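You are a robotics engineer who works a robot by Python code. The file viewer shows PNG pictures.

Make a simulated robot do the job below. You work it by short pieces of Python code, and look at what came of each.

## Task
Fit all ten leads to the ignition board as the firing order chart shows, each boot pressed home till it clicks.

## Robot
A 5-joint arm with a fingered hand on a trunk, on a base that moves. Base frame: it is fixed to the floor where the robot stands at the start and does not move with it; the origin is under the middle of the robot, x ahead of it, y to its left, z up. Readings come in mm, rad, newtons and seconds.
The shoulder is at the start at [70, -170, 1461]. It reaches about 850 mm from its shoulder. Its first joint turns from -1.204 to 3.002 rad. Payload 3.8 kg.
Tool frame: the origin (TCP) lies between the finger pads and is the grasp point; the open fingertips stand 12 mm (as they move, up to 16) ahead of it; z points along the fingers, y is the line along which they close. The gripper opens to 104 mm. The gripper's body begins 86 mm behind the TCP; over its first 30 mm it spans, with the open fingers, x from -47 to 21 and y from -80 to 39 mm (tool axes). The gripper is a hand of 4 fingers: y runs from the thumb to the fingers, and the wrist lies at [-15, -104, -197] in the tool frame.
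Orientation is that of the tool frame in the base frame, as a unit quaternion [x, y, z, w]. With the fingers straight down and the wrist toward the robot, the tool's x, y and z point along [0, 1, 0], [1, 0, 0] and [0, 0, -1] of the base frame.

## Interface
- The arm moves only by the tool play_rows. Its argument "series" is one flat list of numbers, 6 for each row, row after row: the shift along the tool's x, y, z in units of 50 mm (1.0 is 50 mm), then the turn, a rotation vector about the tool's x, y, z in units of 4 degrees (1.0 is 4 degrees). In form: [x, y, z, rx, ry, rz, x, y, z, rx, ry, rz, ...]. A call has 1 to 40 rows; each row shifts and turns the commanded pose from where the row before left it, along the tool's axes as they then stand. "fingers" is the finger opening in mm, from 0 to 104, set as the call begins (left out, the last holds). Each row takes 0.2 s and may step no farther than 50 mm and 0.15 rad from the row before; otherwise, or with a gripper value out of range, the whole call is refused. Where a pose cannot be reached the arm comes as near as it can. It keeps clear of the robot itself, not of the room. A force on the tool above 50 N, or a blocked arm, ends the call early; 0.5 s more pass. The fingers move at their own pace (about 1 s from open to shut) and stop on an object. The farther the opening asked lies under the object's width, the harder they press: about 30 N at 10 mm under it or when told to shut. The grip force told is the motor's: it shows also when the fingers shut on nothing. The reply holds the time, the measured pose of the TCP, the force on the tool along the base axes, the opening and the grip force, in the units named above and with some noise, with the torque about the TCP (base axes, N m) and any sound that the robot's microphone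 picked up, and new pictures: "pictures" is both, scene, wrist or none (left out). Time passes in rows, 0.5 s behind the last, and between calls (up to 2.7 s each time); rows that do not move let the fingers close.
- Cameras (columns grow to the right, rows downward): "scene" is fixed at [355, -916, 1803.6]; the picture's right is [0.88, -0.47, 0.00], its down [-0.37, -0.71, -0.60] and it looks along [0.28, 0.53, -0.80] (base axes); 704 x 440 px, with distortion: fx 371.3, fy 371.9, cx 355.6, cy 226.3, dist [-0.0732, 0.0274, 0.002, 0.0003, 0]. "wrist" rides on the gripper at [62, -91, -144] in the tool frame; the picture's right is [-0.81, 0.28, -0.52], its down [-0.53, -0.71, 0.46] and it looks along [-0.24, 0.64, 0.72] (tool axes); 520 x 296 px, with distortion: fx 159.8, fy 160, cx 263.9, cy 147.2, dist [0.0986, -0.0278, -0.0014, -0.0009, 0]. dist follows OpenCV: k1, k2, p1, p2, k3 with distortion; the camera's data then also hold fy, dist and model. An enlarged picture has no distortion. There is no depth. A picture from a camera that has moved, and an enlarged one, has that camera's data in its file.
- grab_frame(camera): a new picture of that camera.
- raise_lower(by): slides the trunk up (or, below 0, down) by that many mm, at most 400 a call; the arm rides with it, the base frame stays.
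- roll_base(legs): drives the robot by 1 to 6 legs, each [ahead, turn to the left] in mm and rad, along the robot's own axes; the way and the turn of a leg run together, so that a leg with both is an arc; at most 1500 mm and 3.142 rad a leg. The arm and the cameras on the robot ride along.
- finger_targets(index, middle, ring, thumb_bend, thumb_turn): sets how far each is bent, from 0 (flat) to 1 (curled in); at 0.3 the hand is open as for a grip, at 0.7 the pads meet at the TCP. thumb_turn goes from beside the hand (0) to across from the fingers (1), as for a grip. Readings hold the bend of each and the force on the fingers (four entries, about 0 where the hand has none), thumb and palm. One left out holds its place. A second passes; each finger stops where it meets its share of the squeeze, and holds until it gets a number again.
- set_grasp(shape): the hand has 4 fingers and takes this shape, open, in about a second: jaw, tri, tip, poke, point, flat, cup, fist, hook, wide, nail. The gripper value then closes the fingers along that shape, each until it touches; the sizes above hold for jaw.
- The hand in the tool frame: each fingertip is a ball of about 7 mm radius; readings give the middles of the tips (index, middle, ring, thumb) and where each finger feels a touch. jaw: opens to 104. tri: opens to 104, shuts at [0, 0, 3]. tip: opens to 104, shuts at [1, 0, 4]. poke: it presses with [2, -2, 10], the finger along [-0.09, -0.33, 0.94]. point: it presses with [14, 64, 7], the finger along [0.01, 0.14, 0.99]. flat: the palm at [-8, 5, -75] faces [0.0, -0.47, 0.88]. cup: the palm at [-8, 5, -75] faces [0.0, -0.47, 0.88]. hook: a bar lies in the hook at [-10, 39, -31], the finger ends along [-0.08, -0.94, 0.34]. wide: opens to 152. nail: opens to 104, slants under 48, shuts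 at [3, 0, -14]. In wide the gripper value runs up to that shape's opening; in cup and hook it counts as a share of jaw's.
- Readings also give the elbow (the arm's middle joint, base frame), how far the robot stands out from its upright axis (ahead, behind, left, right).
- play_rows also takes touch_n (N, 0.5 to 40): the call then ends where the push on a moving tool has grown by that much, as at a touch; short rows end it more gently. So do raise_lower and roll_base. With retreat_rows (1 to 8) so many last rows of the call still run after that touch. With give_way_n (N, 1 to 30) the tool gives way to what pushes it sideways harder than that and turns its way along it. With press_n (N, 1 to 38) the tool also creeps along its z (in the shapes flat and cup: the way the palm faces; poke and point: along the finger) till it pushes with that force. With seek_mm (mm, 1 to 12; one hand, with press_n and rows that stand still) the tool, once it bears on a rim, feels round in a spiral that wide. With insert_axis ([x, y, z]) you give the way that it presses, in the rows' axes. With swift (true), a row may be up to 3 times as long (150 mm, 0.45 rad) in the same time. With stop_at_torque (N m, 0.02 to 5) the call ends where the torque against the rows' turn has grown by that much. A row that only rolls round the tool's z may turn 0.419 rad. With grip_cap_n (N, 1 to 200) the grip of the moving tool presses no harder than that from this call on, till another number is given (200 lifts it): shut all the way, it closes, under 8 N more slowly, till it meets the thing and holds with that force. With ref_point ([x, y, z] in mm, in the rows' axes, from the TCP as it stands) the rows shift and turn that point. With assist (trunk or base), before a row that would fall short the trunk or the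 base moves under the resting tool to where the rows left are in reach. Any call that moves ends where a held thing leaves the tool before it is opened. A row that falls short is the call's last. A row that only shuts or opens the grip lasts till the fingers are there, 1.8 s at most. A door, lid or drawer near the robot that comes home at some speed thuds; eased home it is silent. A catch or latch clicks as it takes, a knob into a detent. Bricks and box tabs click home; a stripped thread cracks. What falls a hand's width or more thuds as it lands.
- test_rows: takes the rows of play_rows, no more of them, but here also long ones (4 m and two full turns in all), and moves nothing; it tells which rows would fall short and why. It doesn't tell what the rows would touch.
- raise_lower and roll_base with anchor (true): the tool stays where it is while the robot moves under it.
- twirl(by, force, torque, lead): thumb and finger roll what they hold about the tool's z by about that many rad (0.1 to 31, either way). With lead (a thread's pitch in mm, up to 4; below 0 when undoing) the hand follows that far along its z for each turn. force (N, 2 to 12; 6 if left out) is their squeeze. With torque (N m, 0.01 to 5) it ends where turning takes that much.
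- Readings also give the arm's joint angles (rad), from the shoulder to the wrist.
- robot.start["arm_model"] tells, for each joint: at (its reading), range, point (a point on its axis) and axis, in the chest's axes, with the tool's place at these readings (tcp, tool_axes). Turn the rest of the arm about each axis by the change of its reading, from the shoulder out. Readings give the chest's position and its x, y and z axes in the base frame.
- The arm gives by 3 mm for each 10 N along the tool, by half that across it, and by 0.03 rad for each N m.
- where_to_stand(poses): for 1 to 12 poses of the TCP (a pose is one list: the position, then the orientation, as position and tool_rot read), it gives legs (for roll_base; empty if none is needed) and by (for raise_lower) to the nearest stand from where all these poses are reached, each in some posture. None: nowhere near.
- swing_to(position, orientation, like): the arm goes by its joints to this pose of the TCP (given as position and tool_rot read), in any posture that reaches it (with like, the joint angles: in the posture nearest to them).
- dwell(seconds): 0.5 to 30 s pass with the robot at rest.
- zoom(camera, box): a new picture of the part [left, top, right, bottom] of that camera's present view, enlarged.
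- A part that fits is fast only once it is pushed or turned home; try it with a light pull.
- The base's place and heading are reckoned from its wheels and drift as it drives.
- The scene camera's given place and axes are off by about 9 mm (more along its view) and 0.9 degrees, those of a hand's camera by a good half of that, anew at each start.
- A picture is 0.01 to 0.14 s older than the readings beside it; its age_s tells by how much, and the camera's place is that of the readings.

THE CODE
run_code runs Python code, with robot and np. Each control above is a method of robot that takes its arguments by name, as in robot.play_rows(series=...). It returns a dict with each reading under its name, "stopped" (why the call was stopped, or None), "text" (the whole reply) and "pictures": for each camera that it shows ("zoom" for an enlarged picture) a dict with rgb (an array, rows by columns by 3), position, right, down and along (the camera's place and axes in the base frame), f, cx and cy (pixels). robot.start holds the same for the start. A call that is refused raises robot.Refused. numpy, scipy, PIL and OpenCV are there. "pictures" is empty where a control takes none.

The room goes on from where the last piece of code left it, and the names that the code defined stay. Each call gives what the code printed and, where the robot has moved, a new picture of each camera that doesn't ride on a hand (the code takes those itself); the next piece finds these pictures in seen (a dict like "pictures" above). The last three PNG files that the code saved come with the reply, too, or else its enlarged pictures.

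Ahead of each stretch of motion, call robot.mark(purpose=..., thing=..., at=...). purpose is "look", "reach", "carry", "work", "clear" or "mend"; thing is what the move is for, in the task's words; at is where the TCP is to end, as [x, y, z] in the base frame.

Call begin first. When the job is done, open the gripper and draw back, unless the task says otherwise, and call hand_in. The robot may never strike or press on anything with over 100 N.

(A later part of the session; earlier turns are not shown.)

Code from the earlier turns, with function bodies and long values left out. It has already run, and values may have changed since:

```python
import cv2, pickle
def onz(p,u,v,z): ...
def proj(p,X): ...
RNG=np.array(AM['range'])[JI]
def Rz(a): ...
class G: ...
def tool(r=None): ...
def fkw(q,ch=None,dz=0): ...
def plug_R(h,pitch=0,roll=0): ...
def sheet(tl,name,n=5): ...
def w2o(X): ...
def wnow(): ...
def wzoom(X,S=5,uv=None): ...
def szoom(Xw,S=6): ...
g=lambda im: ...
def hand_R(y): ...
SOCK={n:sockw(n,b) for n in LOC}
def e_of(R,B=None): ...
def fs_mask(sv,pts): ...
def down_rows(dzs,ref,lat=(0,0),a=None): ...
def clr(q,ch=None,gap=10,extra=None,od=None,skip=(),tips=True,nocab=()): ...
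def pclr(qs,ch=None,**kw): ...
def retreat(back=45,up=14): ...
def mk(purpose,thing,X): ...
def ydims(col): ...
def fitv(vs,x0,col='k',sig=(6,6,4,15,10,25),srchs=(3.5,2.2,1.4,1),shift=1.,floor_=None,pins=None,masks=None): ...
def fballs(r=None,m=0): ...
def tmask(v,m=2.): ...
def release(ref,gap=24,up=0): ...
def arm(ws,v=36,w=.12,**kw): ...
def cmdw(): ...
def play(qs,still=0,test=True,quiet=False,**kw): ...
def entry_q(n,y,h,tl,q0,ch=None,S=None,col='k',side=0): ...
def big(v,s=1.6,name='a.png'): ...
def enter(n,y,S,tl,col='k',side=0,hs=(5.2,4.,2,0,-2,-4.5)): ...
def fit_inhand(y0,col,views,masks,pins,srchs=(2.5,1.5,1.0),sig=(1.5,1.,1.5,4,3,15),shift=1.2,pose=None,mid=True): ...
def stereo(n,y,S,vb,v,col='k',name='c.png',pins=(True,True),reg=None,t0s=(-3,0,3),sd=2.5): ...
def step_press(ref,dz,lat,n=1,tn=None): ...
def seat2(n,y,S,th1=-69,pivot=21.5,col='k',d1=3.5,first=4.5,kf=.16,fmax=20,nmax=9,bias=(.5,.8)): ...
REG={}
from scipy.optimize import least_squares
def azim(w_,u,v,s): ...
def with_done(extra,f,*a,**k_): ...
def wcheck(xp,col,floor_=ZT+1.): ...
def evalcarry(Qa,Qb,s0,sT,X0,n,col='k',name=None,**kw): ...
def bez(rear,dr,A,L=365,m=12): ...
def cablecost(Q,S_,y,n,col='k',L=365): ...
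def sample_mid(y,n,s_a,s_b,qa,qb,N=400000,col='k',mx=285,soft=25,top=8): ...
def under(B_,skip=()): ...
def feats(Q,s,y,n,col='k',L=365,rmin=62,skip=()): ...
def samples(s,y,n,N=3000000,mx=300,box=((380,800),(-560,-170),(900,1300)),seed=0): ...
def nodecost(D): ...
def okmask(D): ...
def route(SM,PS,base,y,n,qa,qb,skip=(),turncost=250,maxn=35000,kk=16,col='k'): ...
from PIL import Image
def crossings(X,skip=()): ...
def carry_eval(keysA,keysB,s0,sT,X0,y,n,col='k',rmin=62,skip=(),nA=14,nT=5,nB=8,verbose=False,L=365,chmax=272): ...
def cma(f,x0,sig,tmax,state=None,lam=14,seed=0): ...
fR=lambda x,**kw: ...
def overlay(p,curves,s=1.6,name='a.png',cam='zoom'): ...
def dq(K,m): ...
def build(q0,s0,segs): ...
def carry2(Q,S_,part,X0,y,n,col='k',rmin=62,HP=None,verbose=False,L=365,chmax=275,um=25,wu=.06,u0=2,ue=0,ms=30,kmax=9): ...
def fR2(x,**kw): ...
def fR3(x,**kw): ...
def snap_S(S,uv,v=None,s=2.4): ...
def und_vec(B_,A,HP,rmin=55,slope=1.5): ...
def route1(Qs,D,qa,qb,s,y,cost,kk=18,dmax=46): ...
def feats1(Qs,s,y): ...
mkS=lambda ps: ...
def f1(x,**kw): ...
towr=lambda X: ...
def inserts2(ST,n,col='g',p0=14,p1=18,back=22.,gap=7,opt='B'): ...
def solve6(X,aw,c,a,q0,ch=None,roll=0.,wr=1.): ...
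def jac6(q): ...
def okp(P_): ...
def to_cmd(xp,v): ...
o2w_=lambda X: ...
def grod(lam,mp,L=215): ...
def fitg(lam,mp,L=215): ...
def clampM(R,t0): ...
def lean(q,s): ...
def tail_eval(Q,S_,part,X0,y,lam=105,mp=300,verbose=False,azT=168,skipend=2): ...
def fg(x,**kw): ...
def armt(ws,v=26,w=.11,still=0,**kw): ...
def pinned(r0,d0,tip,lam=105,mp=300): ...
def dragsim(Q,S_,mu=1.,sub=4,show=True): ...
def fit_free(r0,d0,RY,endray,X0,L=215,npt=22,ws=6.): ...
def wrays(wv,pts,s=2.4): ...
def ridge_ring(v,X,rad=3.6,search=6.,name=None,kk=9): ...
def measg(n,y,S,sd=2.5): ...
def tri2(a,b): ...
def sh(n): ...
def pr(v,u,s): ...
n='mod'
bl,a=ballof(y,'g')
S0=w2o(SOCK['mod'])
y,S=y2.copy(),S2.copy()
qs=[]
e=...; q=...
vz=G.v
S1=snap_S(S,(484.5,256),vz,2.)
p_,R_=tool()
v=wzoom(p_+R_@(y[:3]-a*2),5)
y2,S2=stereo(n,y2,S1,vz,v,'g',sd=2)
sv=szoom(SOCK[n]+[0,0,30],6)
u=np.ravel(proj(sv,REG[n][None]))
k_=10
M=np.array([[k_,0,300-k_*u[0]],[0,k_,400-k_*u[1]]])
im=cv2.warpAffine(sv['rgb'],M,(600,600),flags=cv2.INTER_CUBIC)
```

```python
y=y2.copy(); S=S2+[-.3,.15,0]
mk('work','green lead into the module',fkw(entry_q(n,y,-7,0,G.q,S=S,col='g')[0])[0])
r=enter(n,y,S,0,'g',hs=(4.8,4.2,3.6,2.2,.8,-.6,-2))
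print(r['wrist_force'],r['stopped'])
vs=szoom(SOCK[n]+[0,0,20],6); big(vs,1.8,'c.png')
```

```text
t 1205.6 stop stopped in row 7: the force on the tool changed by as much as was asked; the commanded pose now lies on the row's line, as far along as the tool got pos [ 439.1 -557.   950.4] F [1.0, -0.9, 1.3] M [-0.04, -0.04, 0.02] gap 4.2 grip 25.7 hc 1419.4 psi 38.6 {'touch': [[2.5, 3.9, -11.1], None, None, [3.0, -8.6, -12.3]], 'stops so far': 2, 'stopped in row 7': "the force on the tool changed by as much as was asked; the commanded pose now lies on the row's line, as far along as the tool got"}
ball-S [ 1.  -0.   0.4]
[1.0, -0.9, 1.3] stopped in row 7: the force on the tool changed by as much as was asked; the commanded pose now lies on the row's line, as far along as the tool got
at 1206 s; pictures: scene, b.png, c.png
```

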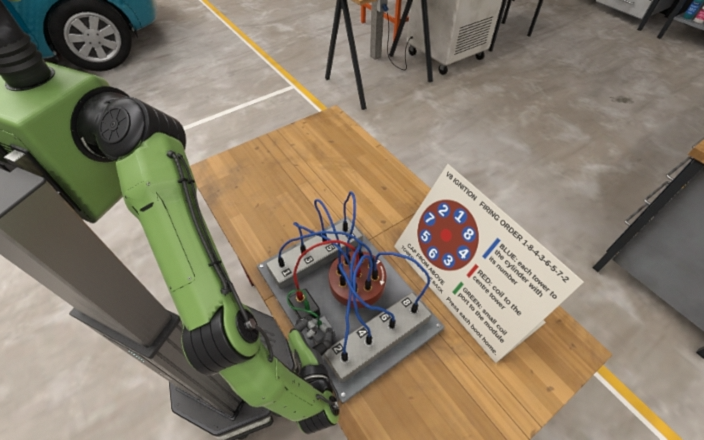

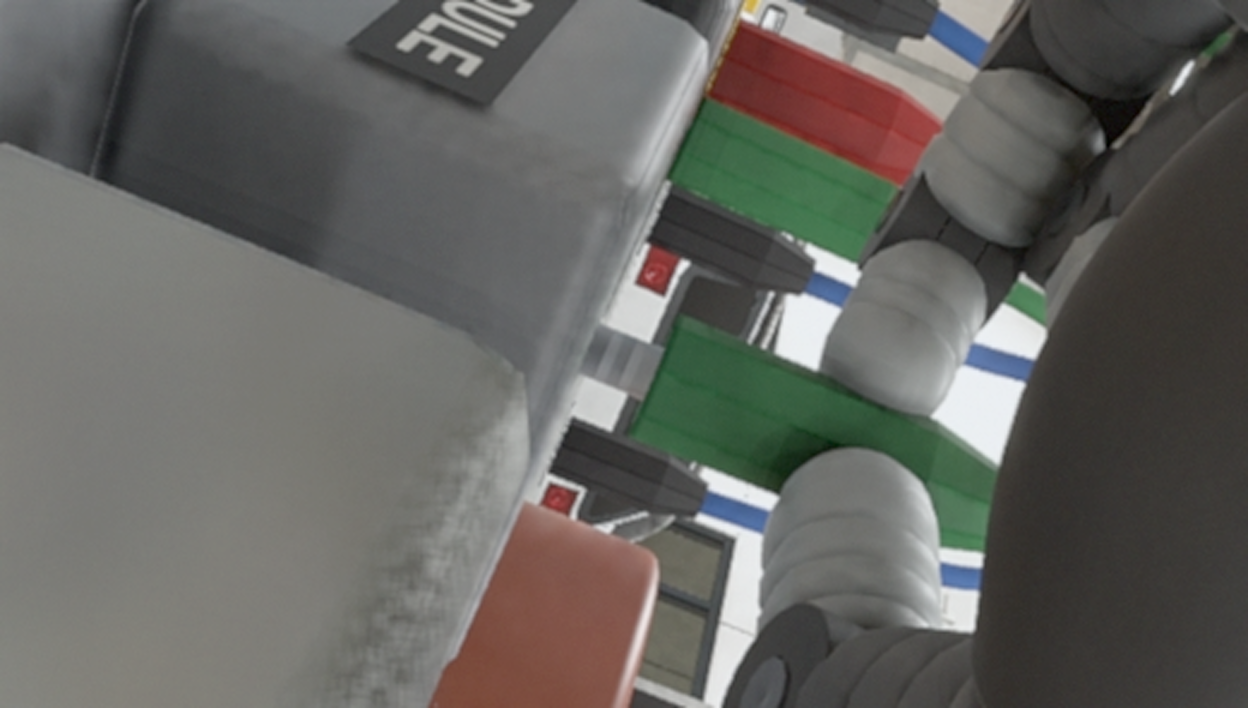

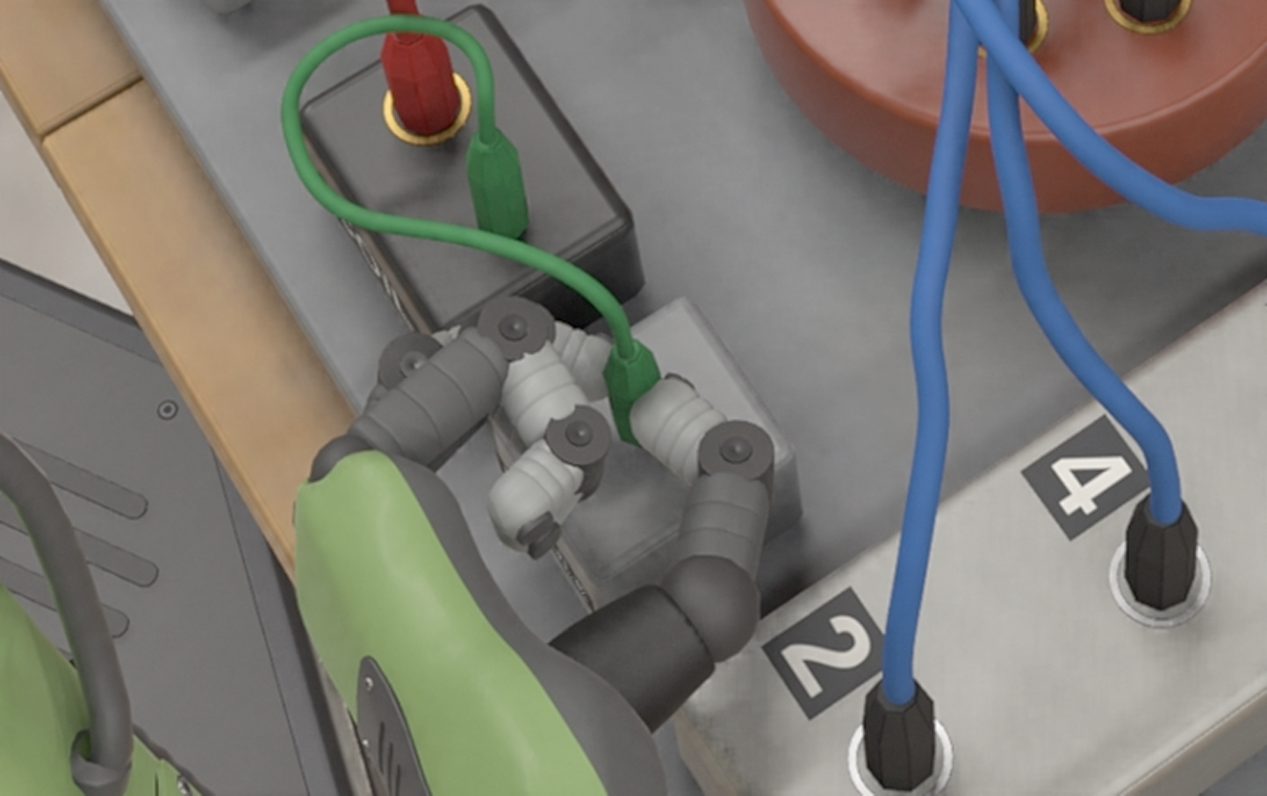

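```python
print(clr(G.q,gap=6,skip=('boot mod',)), wnow()['position'])
REGm=onz(sv,u[0]-1.35,u[1]+.05,SOCK[n][2]); print(REGm-REG[n])
sv2=szoom(SOCK[n]+[0,0,30],6); p_,R_=tool(); pm,Rm=cmdw()
v=wzoom(p_+R_@(y[:3]-a*2),5); yy,sh_,nn,res=fit_inhand(y,'g',[v],[tmask(v)],[True],sig=(1,.5,1.5,3,2,25),srchs=(2.,1.4,1,.7)); print(yy,nn,res); t0=G.tl[0]
aw=Rz(G.od[2]/1000)@Rm@hand_R(yy)[:,0]; print(aw)
for zf in (926.5,927.5):
    x0=np.r_[REGm[:2]+[.5,0],zf,np.degrees(np.arctan2(aw[1],aw[0])),np.degrees(np.arcsin(-aw[2])),0]
    off=x0[:3]-(p_+R_@yy[:3]); sm=fs_mask(sv2,[(b[0]+off,b[1]) for b in fballs(m=1.)])
    best=None
    for roll in (0,11,22,33):
        x0[5]=roll; x1=fitv([sv2],x0,'g',sig=(2,2,.05,60,1.5,25),srchs=(1.6,1.1,.8),pins=[False],masks=[sm]); print('  ball-hole',(x1[:3]+6.9*plug_R(*x1[3:5])[:,0]-REGm).round(2),plug_R(*x1[3:5])[:,0].round(3))
sheet([t0]+G.tl,'a.png')
```

```text
((21.2, 'idx1', 'mod'), (33.5, 'th2', '2')) [ 370.88 -713.77  923.54]
[-0.5   0.24  0.  ]
[ 23.21  -1.78  -6.37 -79.09  -1.35 -10.19] [81] 0.78
[-0.03 -0.01 -1.  ]
fit [ 437.14 -560.21  926.5  -150.1    89.78   -0.89] sd [ 0.1  0.2  0.  11.6  0.3 11.5] shift [] [38] 0.28
  ball-hole [-0.09  0.01 -0.48] [-0. -0. -1.]
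fit [ 437.21 -560.28  926.5  -174.18   89.98   13.28] sd [ 0.1  0.2  0.  11.7  0.3 11.5] shift [] [37] 0.19
  ball-hole [ 0.01 -0.05 -0.48] [-0. -0. -1.]
fit [ 437.21 -560.29  926.5  -165.19   89.97   22.78] sd [ 0.1  0.2  0.  11.7  0.3 11.5] shift [] [37] 0.13
  ball-hole [ 0.   -0.06 -0.48] [-0. -0. -1.]
fit [ 437.18 -560.24  926.5  -156.57   89.91   32.53] sd [ 0.1  0.2  0.  11.7  0.3 11.5] shift [] [37] 0.16
  ball-hole [-0.03 -0.01 -0.48] [-0. -0. -1.]
fit [ 437.07 -560.61  927.5  -150.71   89.85   -1.17] sd [ 0.1  0.2  0.  11.6  0.3 11.5] shift [] [38] 0.22
  ball-hole [-0.15 -0.38  0.52] [-0. -0. -1.]
fit [ 437.12 -560.64  927.5  -174.31   90.03   13.25] sd [ 0.1  0.2  0.  11.7  0.3 11.5] shift [] [37] 0.14
  ball-hole [-0.08 -0.41  0.52] [ 0.  0. -1.]
fit [ 437.12 -560.66  927.5  -165.47   89.98   22.78] sd [ 0.1  0.2  0.  11.7  0.3 11.5] shift [] [36] 0.13
  ball-hole [-0.08 -0.43  0.52] [-0. -0. -1.]
fit [ 437.11 -560.64  927.5  -156.05   89.94   32.31] sd [ 0.1  0.2  0.  11.7  0.3 11.5] shift [] [37] 0.16
  ball-hole [-0.1  -0.41  0.52] [-0. -0. -1.]
Traceback (most recent call last):
  File "code848", line 12, in <module>
    sheet([t0]+G.tl,'a.png')
    ~~~~~^^^^^^^^^^^^^^^^^^^
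  File "code17", line 54, in sheet
    tl=list(tl); n=min(n,len(tl)); tl+=[tl[0]*0]*(-len(tl)%n); Image.fromarray(np.vstack([np.hstack(tl[i:i+n]) for i in range(0,len(tl),n)])).save(name)
                                                                                          ~~~~~~~~~^^^^^^^^^^^
ValueError: all the input array dimensions except for the concatenation axis must match exactly, but along dimension 0, the array at index 0 has size 460 and the array at index 1 has size 440
at 1206 s; pictures: 2732_zoom.png, 2733_zoom.png
```

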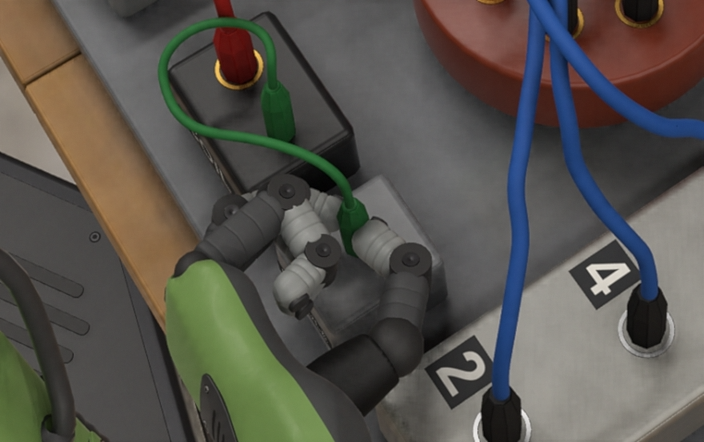

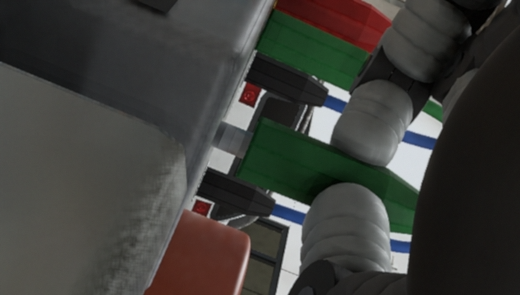

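```python
Sx=S+[.9,-.15,0]
y2,r=seat2(n,y,Sx,y[3],22.3,'g',d1=1.,first=2.,fmax=15,bias=(0,0),ff=.6,nmax=7)
vs=szoom(SOCK[n]+[0,0,20],6); big(vs,1.8,'c.png')
```

```text
left 4.3 [ 1.12 -1.36  8.3 ] [-0.13, 0.01, -0.01] None 
left 1.5 [ 0.49  0.77 11.6 ] [-0.05, 0.11, -0.04] None 
left 0.1 [-0.3   1.02  9.46] [-0.04, 0.07, -0.03] snap 
lat [ 2.2 -2.4] [25.3, 0.1, 0.1, 0.0, 24.5, 0.0]
at 1209 s; pictures: scene, b.png, c.png
```

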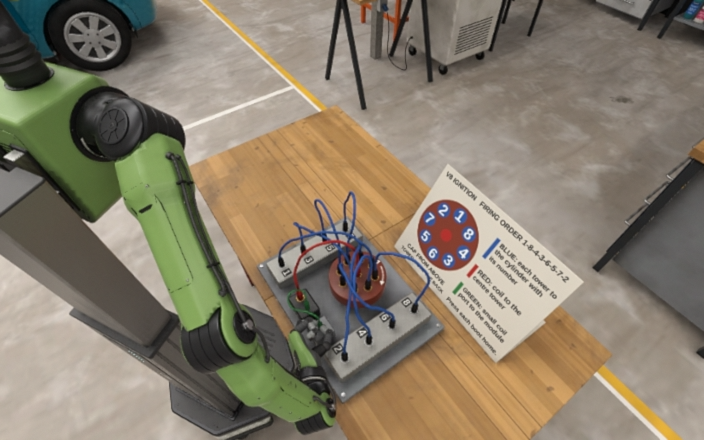

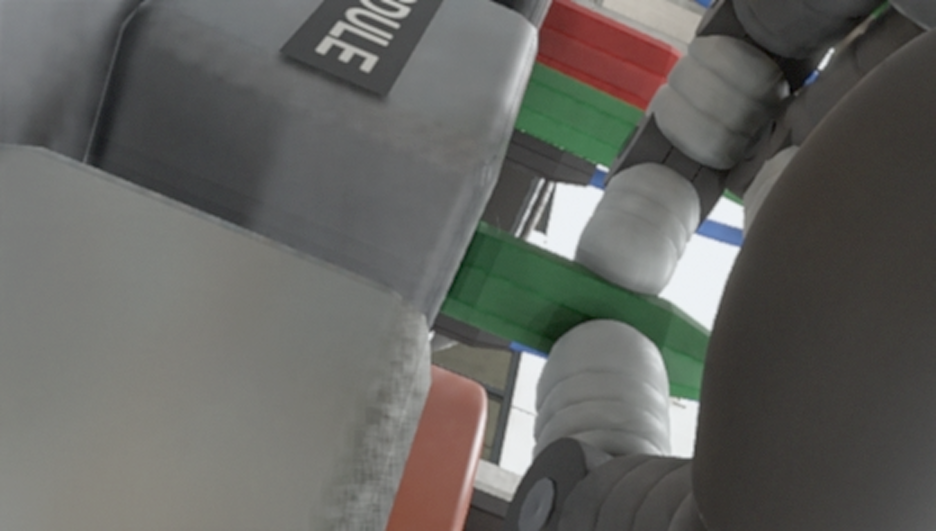

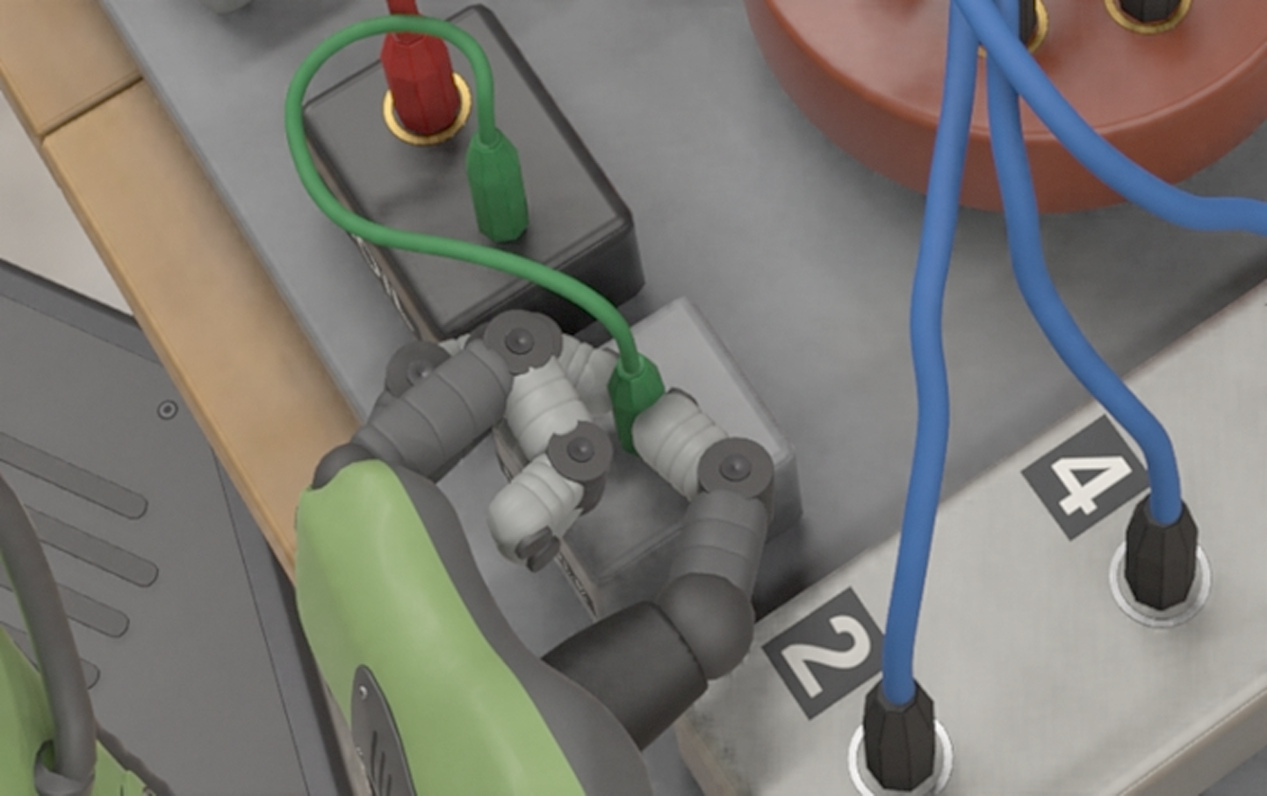

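```python
a=hand_R(y)[:,0]; ref=y[:3]-22.3*a
r=step_press(ref,1.6,(0,0)); print(r['mean force'],r.get('heard'))
z0=r['position'][2]
r=play(down_rows([-2.6,-4.6,-6.0],ref,lat=(-1.,1.4)),still=2,test=False); print(r['mean force'],r.get('heard'),r['position'][2]-z0)
p_,R_=tool(); big(wzoom(p_+R_@(y[:3]-a*2),4.2),1.8,'b.png')
```

```text
t 1209.4 stop None pos [ 440.7 -558.4  941.1] F [-0.9, 3.2, 13.1] M [-0.07, 0.11, -0.03] gap 4.2 grip 26.1 hc 1420.7 psi 38.6 {'mean force': [-0.41, 2.23, 12.0], 'touch': [[3.3, 4.3, -10.7], None, None, [3.6, -7.1, -11.8]], 'stops so far': 2}
[-0.41, 2.23, 12.0] None
t 1210.5 stop None pos [ 441.7 -558.9  942.4] F [0.3, 1.8, -7.8] M [0.07, -0.11, 0.0] gap 4.2 grip 26.1 hc 1420.5 psi 38.6 {'mean force': [-0.12, 1.91, -6.3], 'touch': [[4.1, 4.3, -10.9], None, None, [4.7, -7.8, -12.8]], 'stops so far': 2}
[-0.12, 1.91, -6.3] None 1.2999999999999545
at 1211 s; pictures: scene, b.png
```

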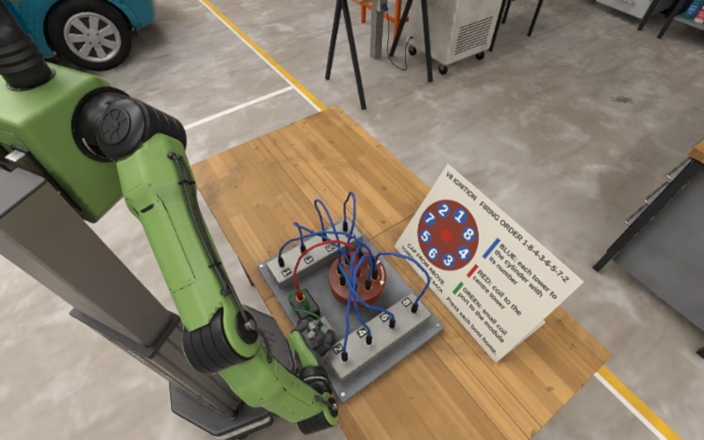

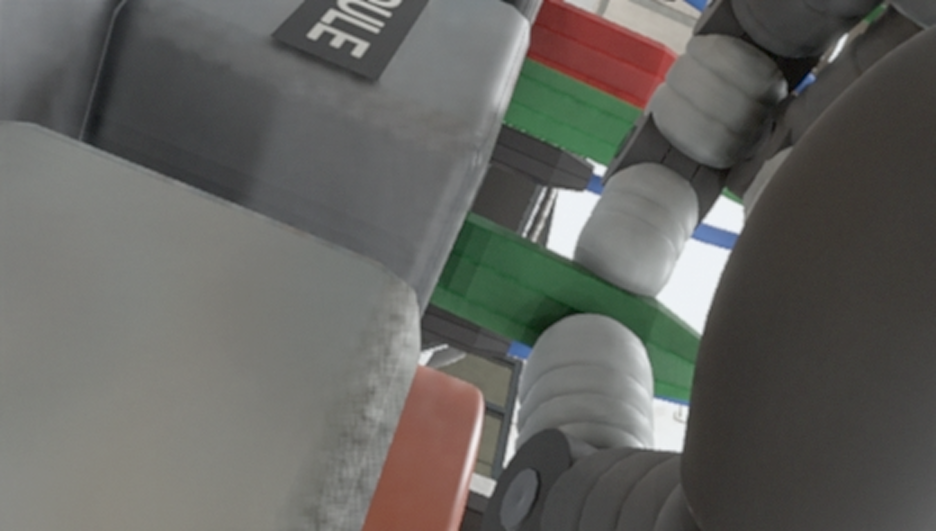

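```python
G.done.append('mod') if 'mod' not in G.done else None
print(G.q)
rt=retreat(55,8); 
for q in rt: print(q.round(2),fkw(q)[0].round(),clr(q,gap=17))
def f(q):
    p,R=fkw(q); return np.r_[p-[318,-600,985],(q-rt[-1])*8]
qe=least_squares(f,np.clip(rt[-1],[-1.07,-9,-9,-9,-9],9),bounds=([-1.08,.1,.36,RNG[3,0]+.15,RNG[4,0]+.12],RNG[:,1]-.12)).x; print(qe,fkw(qe)[0],e_of(fkw(qe)[1]),RNG)
Qr=dq([G.q]+rt+[qe],12)
for q in Qr: print(q.round(2),fkw(q)[0].round(),clr(q,gap=17))
print(clr(qe,gap=80))
```

```text
[-0.95  0.75  0.89  1.6  -1.  ]
[-0.97  0.73  0.86  1.64 -1.02] [ 423. -570.  949.] ((16.9, 'idx0', 'boot mod'), (36.2, 'th2', '2'))
[-1.01  0.7   0.82  1.7  -1.05] [ 395. -587.  956.] ((31.3, 'th1', 'bankR'), (47.9, 'th1', '2'))
[-1.08  0.58  0.76  1.89 -1.24] [ 318.18 -599.92  984.57] 29.774120720117317 [[-1.15  2.97]
 [-0.4   2.57]
 [ 0.03  2.51]
 [-2.01  2.01]
 [-3.    3.  ]]
[-0.95  0.75  0.89  1.6  -1.  ] [ 441. -558.  946.] ((-0.2, 'idx0', 'boot mod'), (30.3, 'th2', '2'))
[-0.96  0.74  0.87  1.62 -1.01] [ 431. -565.  948.] ((8.4, 'idx0', 'boot mod'), (32.4, 'th2', '2'))
[-0.98  0.73  0.86  1.64 -1.02] [ 420. -571.  950.] ((19.4, 'idx0', 'boot mod'), (36.8, 'th1', '2'))
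[-0.99  0.72  0.84  1.67 -1.03] [ 410. -578.  952.] ((24.5, 'th1', 'bankR'), (40.8, 'th1', '2'))
[-1.01  0.71  0.82  1.69 -1.05] [ 399. -585.  955.] ((28.5, 'th1', 'bankR'), (44.9, 'th1', '2'))
[-1.02  0.7   0.81  1.72 -1.06] [ 390. -589.  958.] ((35.1, 'th1', 'bankR'), (51.7, 'th1', '2'))
[-1.03  0.68  0.8   1.74 -1.08] [ 380. -593.  961.] ((43.4, 'th1', 'bankR'), (60.1, 'th1', '2'))
[-1.04  0.67  0.79  1.76 -1.1 ] [ 369. -596.  964.] ((52.7, 'th1', 'bankR'), (69.5, 'th1', '2'))
[-1.05  0.66  0.78  1.79 -1.12] [ 359. -599.  968.] ((62.8, 'th1', 'bankR'), (79.6, 'th1', '2'))
[-1.06  0.64  0.77  1.81 -1.15] [ 349. -600.  972.] ((73.3, 'th1', 'bankR'), (90.2, 'th1', '2'))
[-1.07  0.62  0.77  1.84 -1.18] [ 338. -601.  976.] ((84.0, 'th1', 'bankR'), (100.9, 'th1', '2'))
[-1.07  0.6   0.76  1.86 -1.21] [ 328. -601.  980.] ((94.7, 'th1', 'bankR'), (111.7, 'th1', '2'))
[-1.08  0.58  0.76  1.89 -1.24] [ 318. -600.  985.] ((105.4, 'th1', 'bankR'), (122.6, 'th1', '2'))
((97.5, 'th1', 'bankR'), (109.5, 'th1', '2'))
at 1211 s; pictures: none, as the robot has not moved
```

```python
mk('clear','green lead',fkw(qe)[0])
release(ref,17)
r=arm(rt,v=16)
big(wzoom(w2o(SOCK['mod'])+[0,0,18],4.5),2.2,'b.png')
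big(szoom(SOCK['mod']+[0,20,30],6),1.8,'c.png')
```

```text
t 1214.1 stop None pos [ 393.7 -585.7  955.6] F [-0.5, -1.0, 0.7] M [-0.02, 0.03, 0.01] gap 16.7 grip 0.2 hc 1420.4 psi 38.6 {'stops so far': 2}
at 1214 s; pictures: scene, b.png, c.png
```

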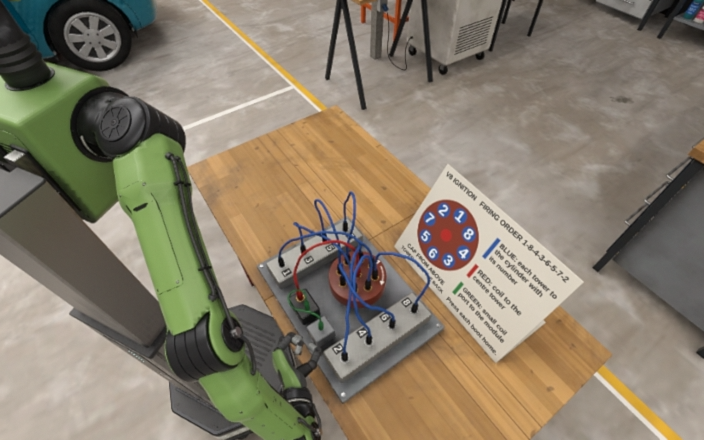

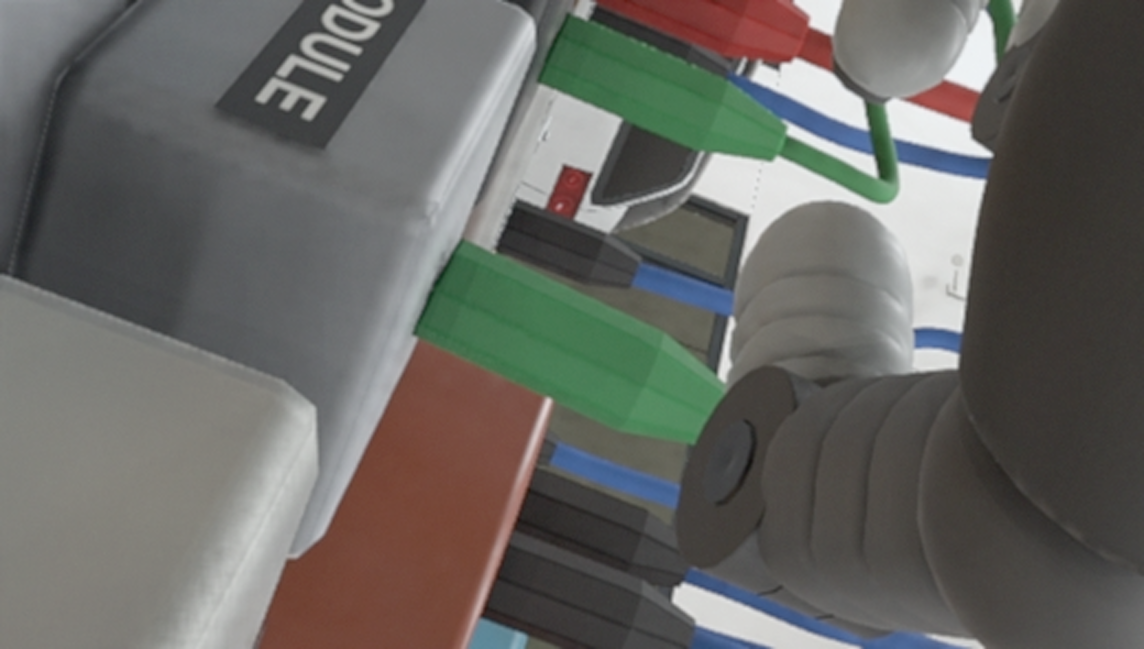

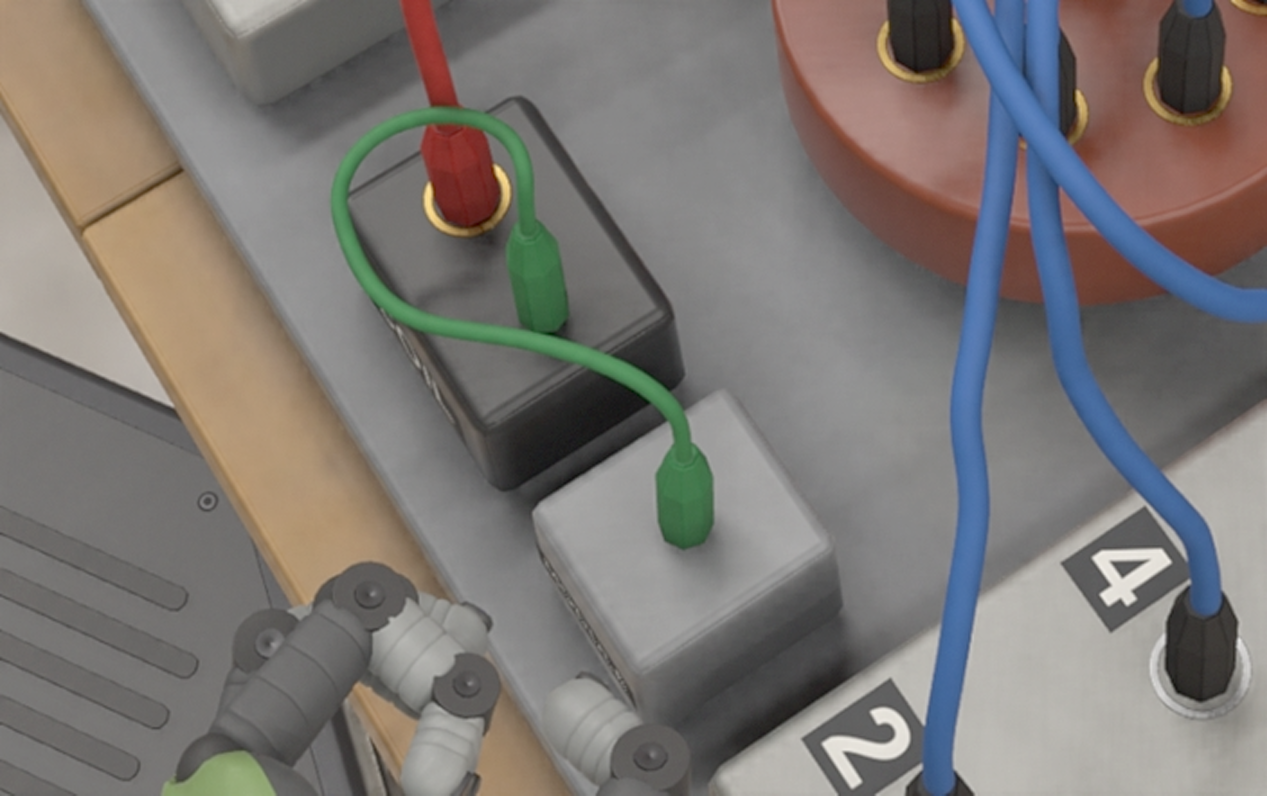

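```python
P2=np.linspace(G.q,qe,7)[1:]; print(pclr(P2[1:],gap=60))
r=arm(P2,v=24,fingers=70)
big(szoom([560,-490,980],2.6),1.9,'a.png')
big(szoom([581,-481,960],6),1.8,'b.png')
big(szoom([850,-600,1000],2.6),1.6,'c.png')
print(SOCK)
```

```text
((48.1, 'th1', 'bankR', 0), (59.8, 'th1', '2', 0))
t 1215.5 stop None pos [ 316.8 -598.9  983.8] F [-0.2, 1.4, 0.3] M [0.0, 0.01, -0.03] gap 69.9 grip 0.2 hc 1420.4 psi 38.6 {'stops so far': 2}
{'c1': array([ 417.19, -346.04,  920.08]), 'c3': array([ 486.62, -337.15,  920.08]), 'c5': array([ 556.06, -328.27,  920.08]), 'c7': array([ 625.49, -319.38,  920.08]), 'c2': array([ 456.55, -653.53,  920.08]), 'c4': array([ 525.98, -644.65,  920.08]), 'c6': array([ 595.42, -635.76,  920.08]), 'c8': array([ 664.85, -626.87,  920.08]), 'coil': array([ 424.85, -461.  ,  920.08]), 'coilS': array([ 429.42, -496.71,  920.08]), 'mod': array([ 437.54, -560.19,  920.08]), 'C': array([ 580.69, -481.38,  945.08]), 'T1': array([ 626.32, -475.54,  945.08]), 'T8': array([ 617.09, -509.51,  945.08]), 'T4': array([ 586.54, -527.01,  945.08]), 'T3': array([ 552.56, -517.77,  945.08]), 'T6': array([ 535.07, -487.22,  945.08]), 'T5': array([ 544.3 , -453.24,  945.08]), 'T7': array([ 574.85, -435.75,  945.08]), 'T2': array([ 608.83, -444.98,  945.08])}
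at 1216 s; pictures: scene, a.png, b.png, c.png
```

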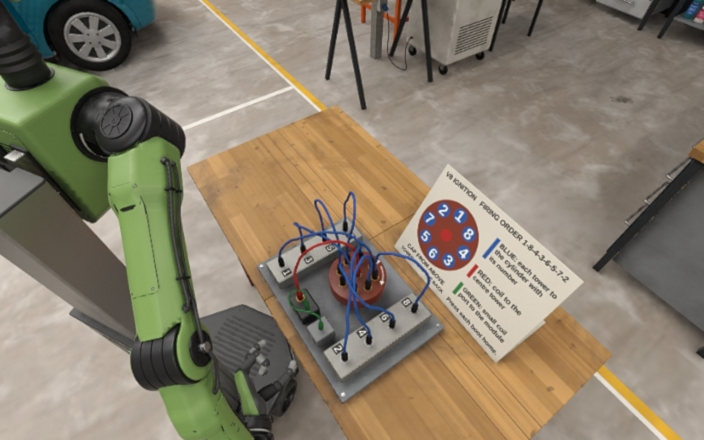

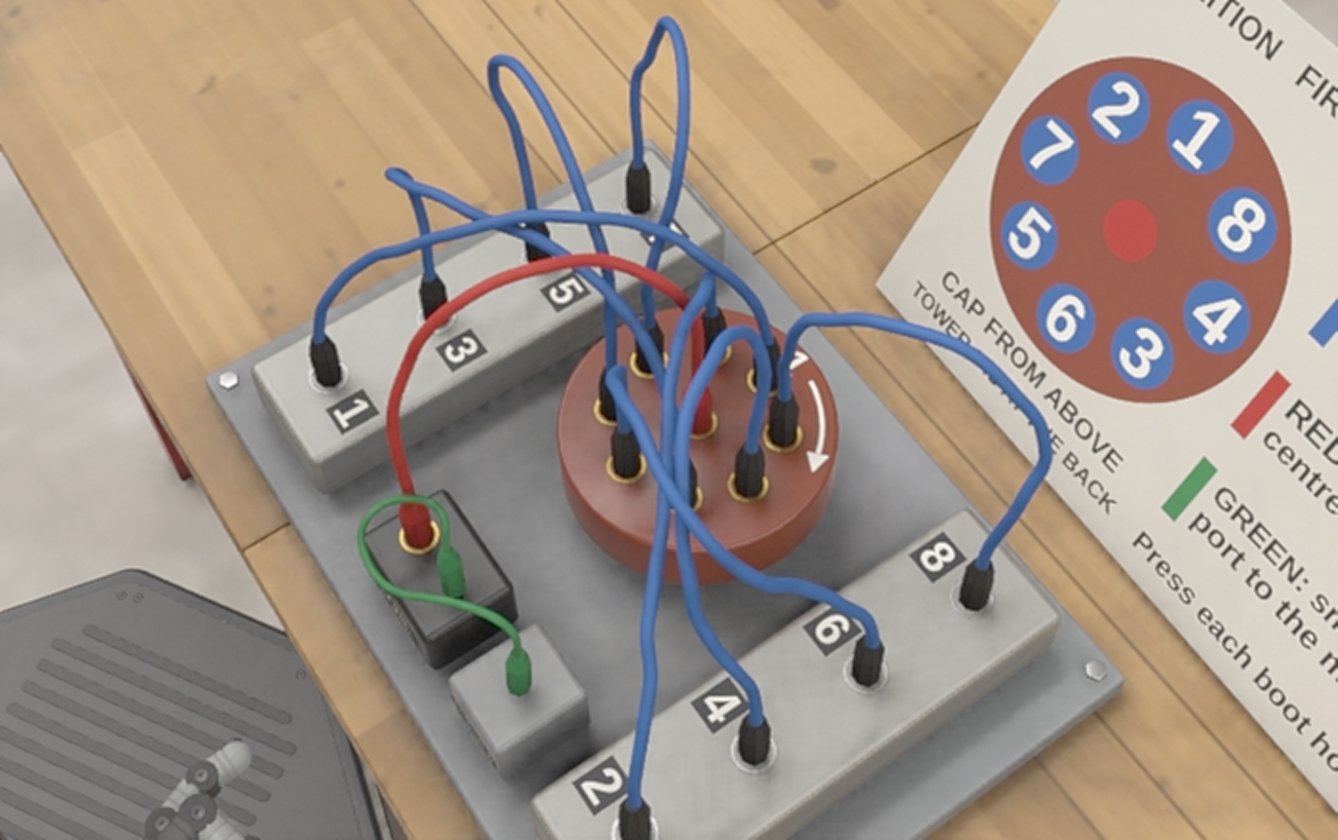

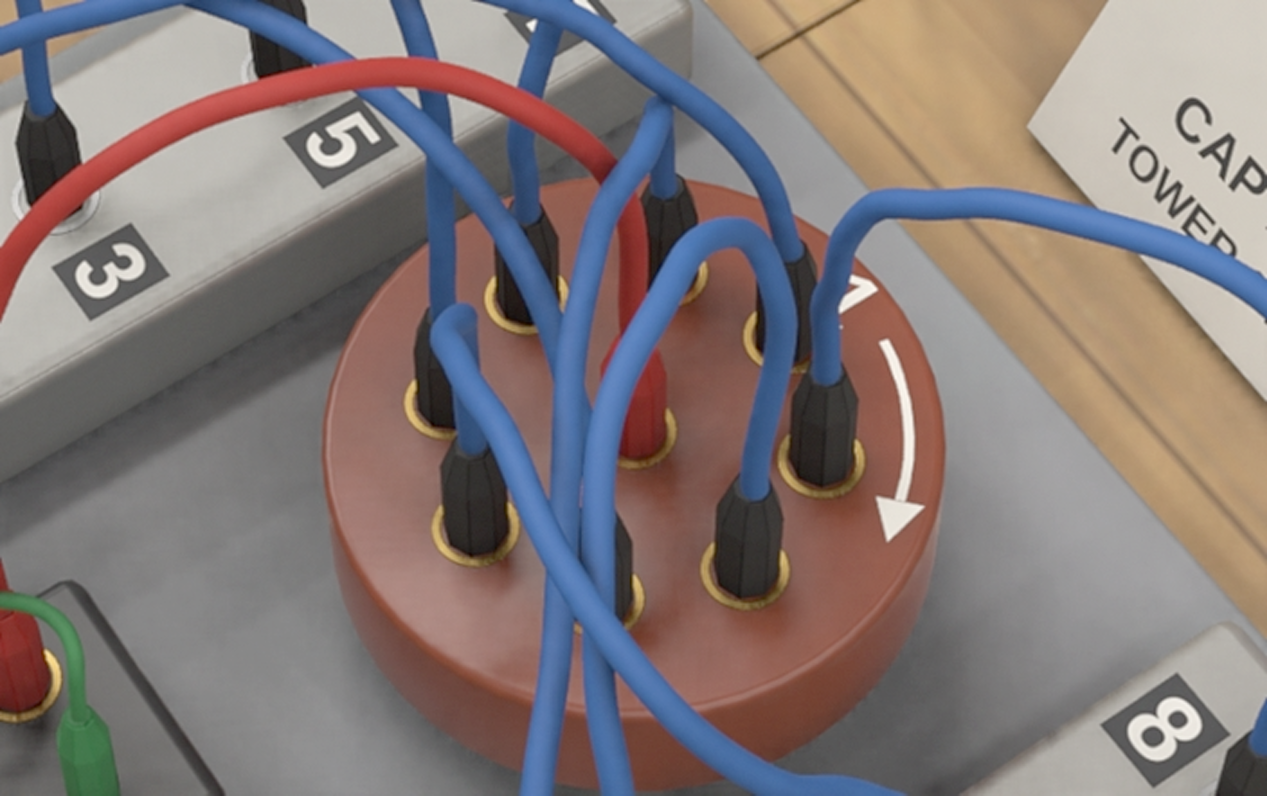

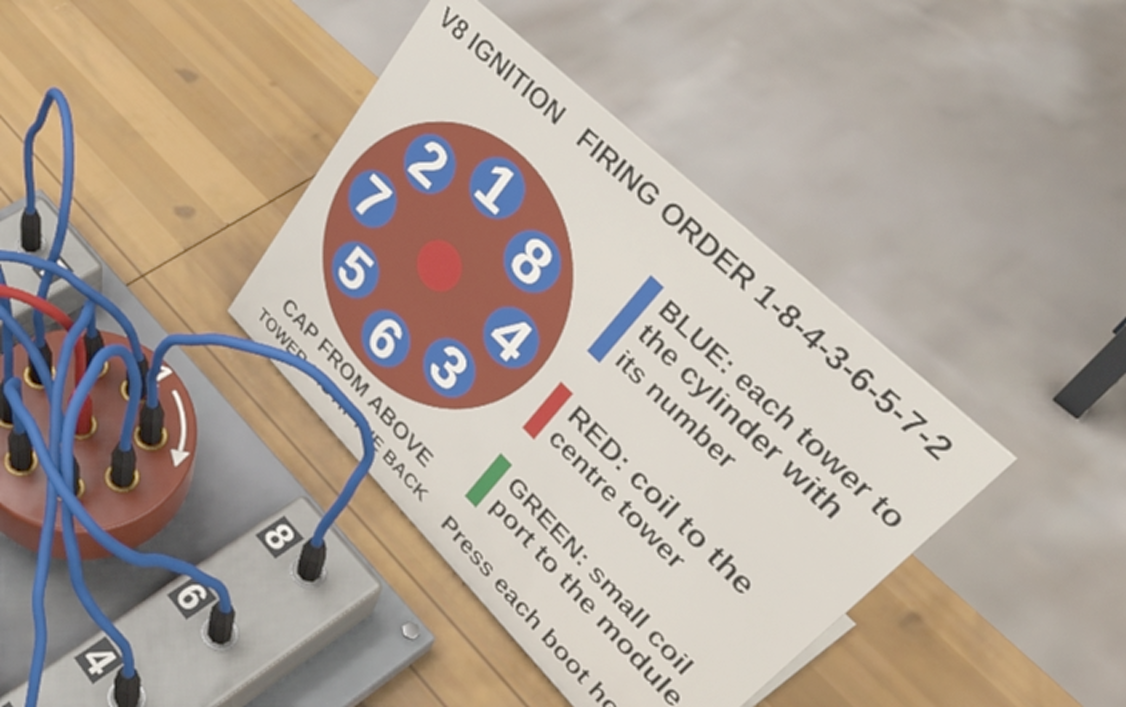

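```python
tiles=[]
for n_,X in SOCK.items():
    col='g' if n_ in('coilS','mod') else ('r' if n_ in('coil','C') else 'k'); d=ydims(col); Lb=d[1]+d[2]
    sv=szoom(X+[0,0,20],6); Xs=REG.get(n_,X); u=np.ravel(proj(sv,(Xs+[0,0,Lb/2])[None])); k_=2.6
    M=np.array([[k_,0,130-k_*u[0]],[0,k_,150-k_*u[1]]]); im=cv2.warpAffine(g(sv['rgb']),M,(260,300),flags=cv2.INTER_CUBIC)
    aa=np.linspace(0,2*np.pi,24,endpoint=False)
    for z_,r_ in ((0,d[0]),(Lb,d[3])):
        for w in proj(sv,Xs+np.c_[r_*np.cos(aa),r_*np.sin(aa),z_+0*aa]): cv2.circle(im,tuple(int(round(c)) for c in M@np.r_[w,1]),1,(255,255,0),-1)
    cv2.putText(im,n_,(6,20),0,.7,(255,0,255),2); tiles.append(im)
Image.fromarray(np.vstack([np.hstack(tiles[i:i+5]) for i in range(0,20,5)])).save('a.png')
s0_=robot.start['pictures']['scene']['rgb']; s1_=robot.grab_frame(camera='scene')['pictures']['scene']['rgb']
Image.fromarray(cv2.resize(np.hstack([s0_,s1_]),None,fx=1.1,fy=1.1)).save('b.png')
big(wzoom(w2o([560,-490,960]),4),2.3,'c.png')
```

```text
at 1216 s; pictures: a.png, b.png, c.png
```

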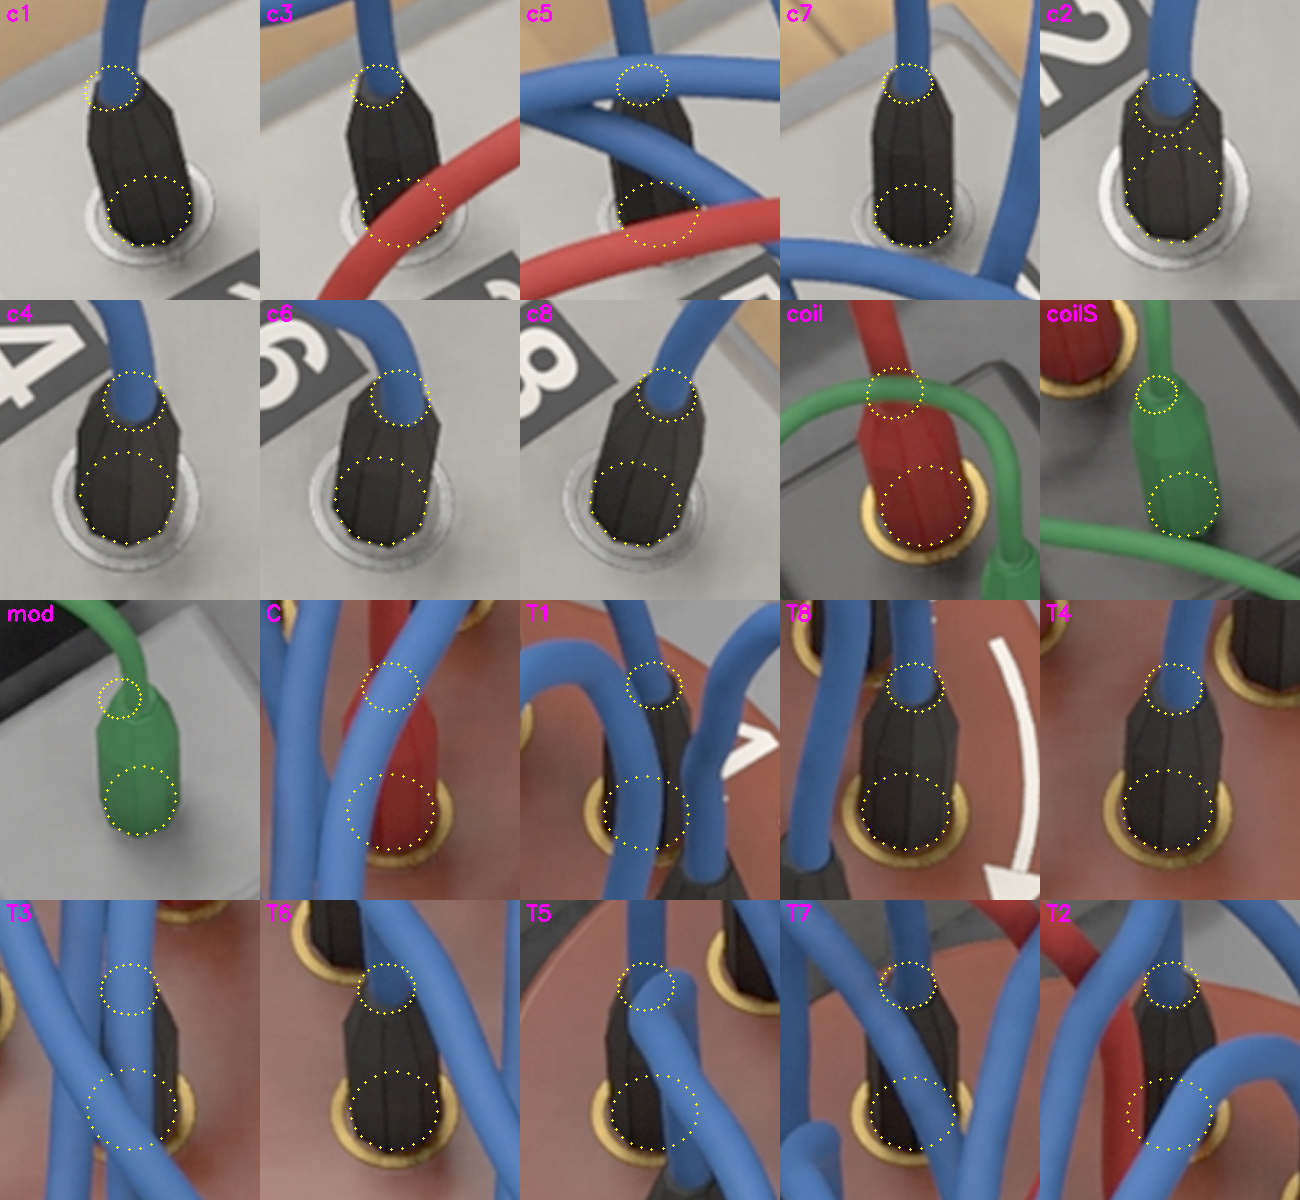

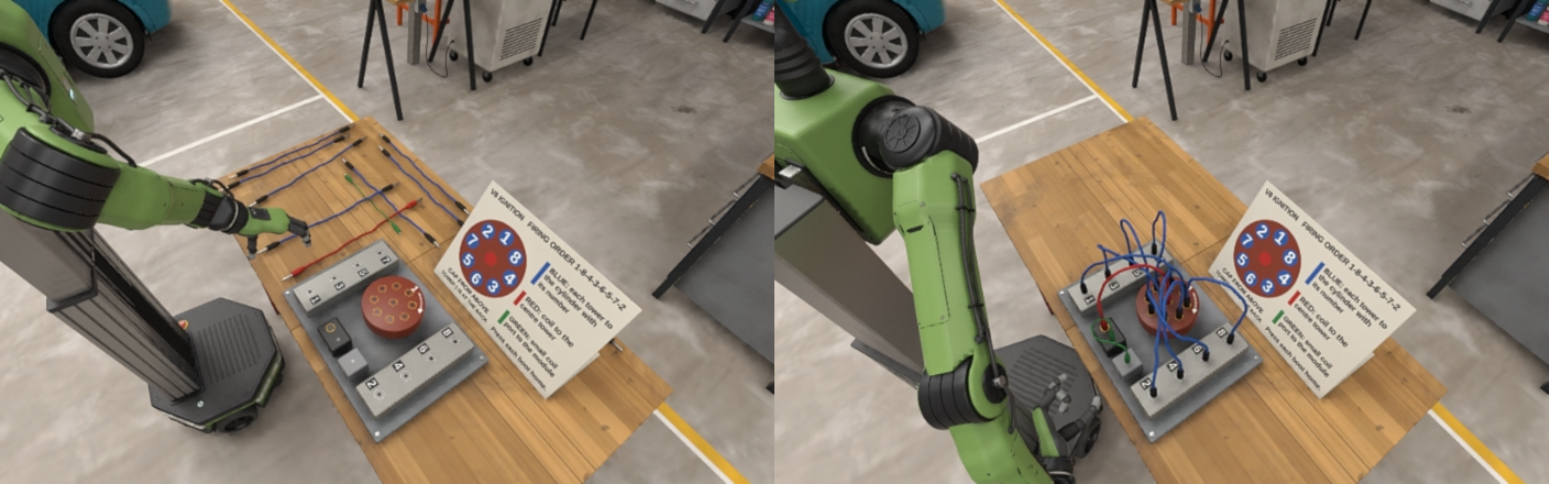

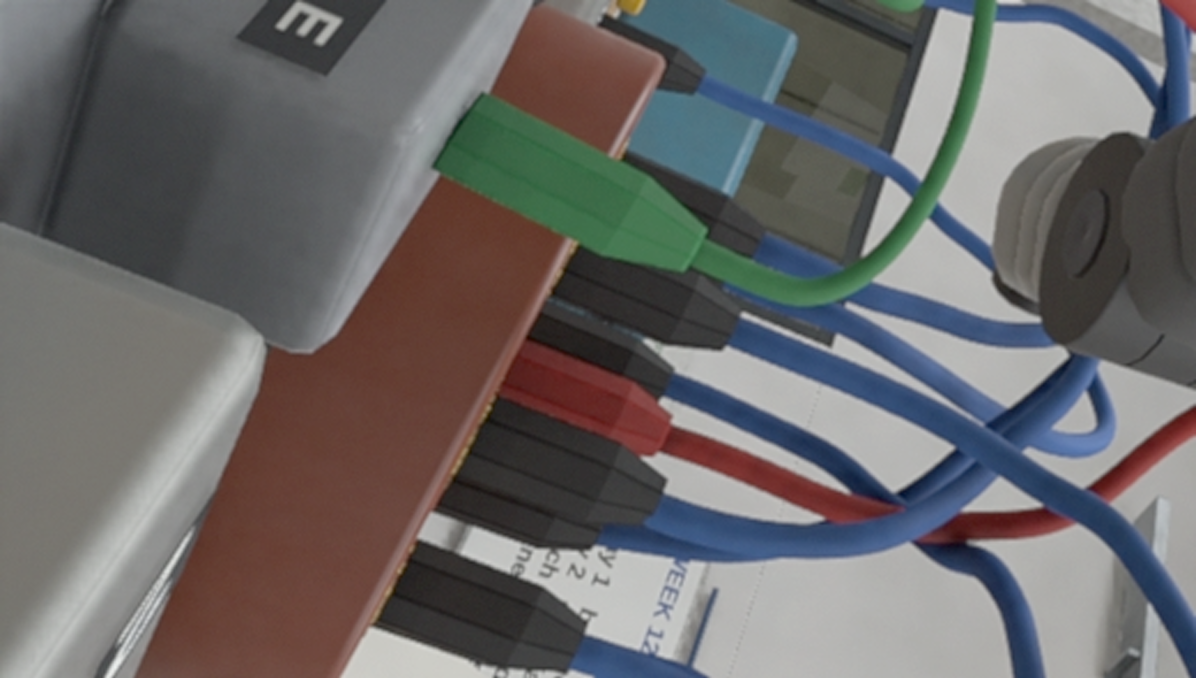

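Request:
hand_in()

```text
Handed in.
```

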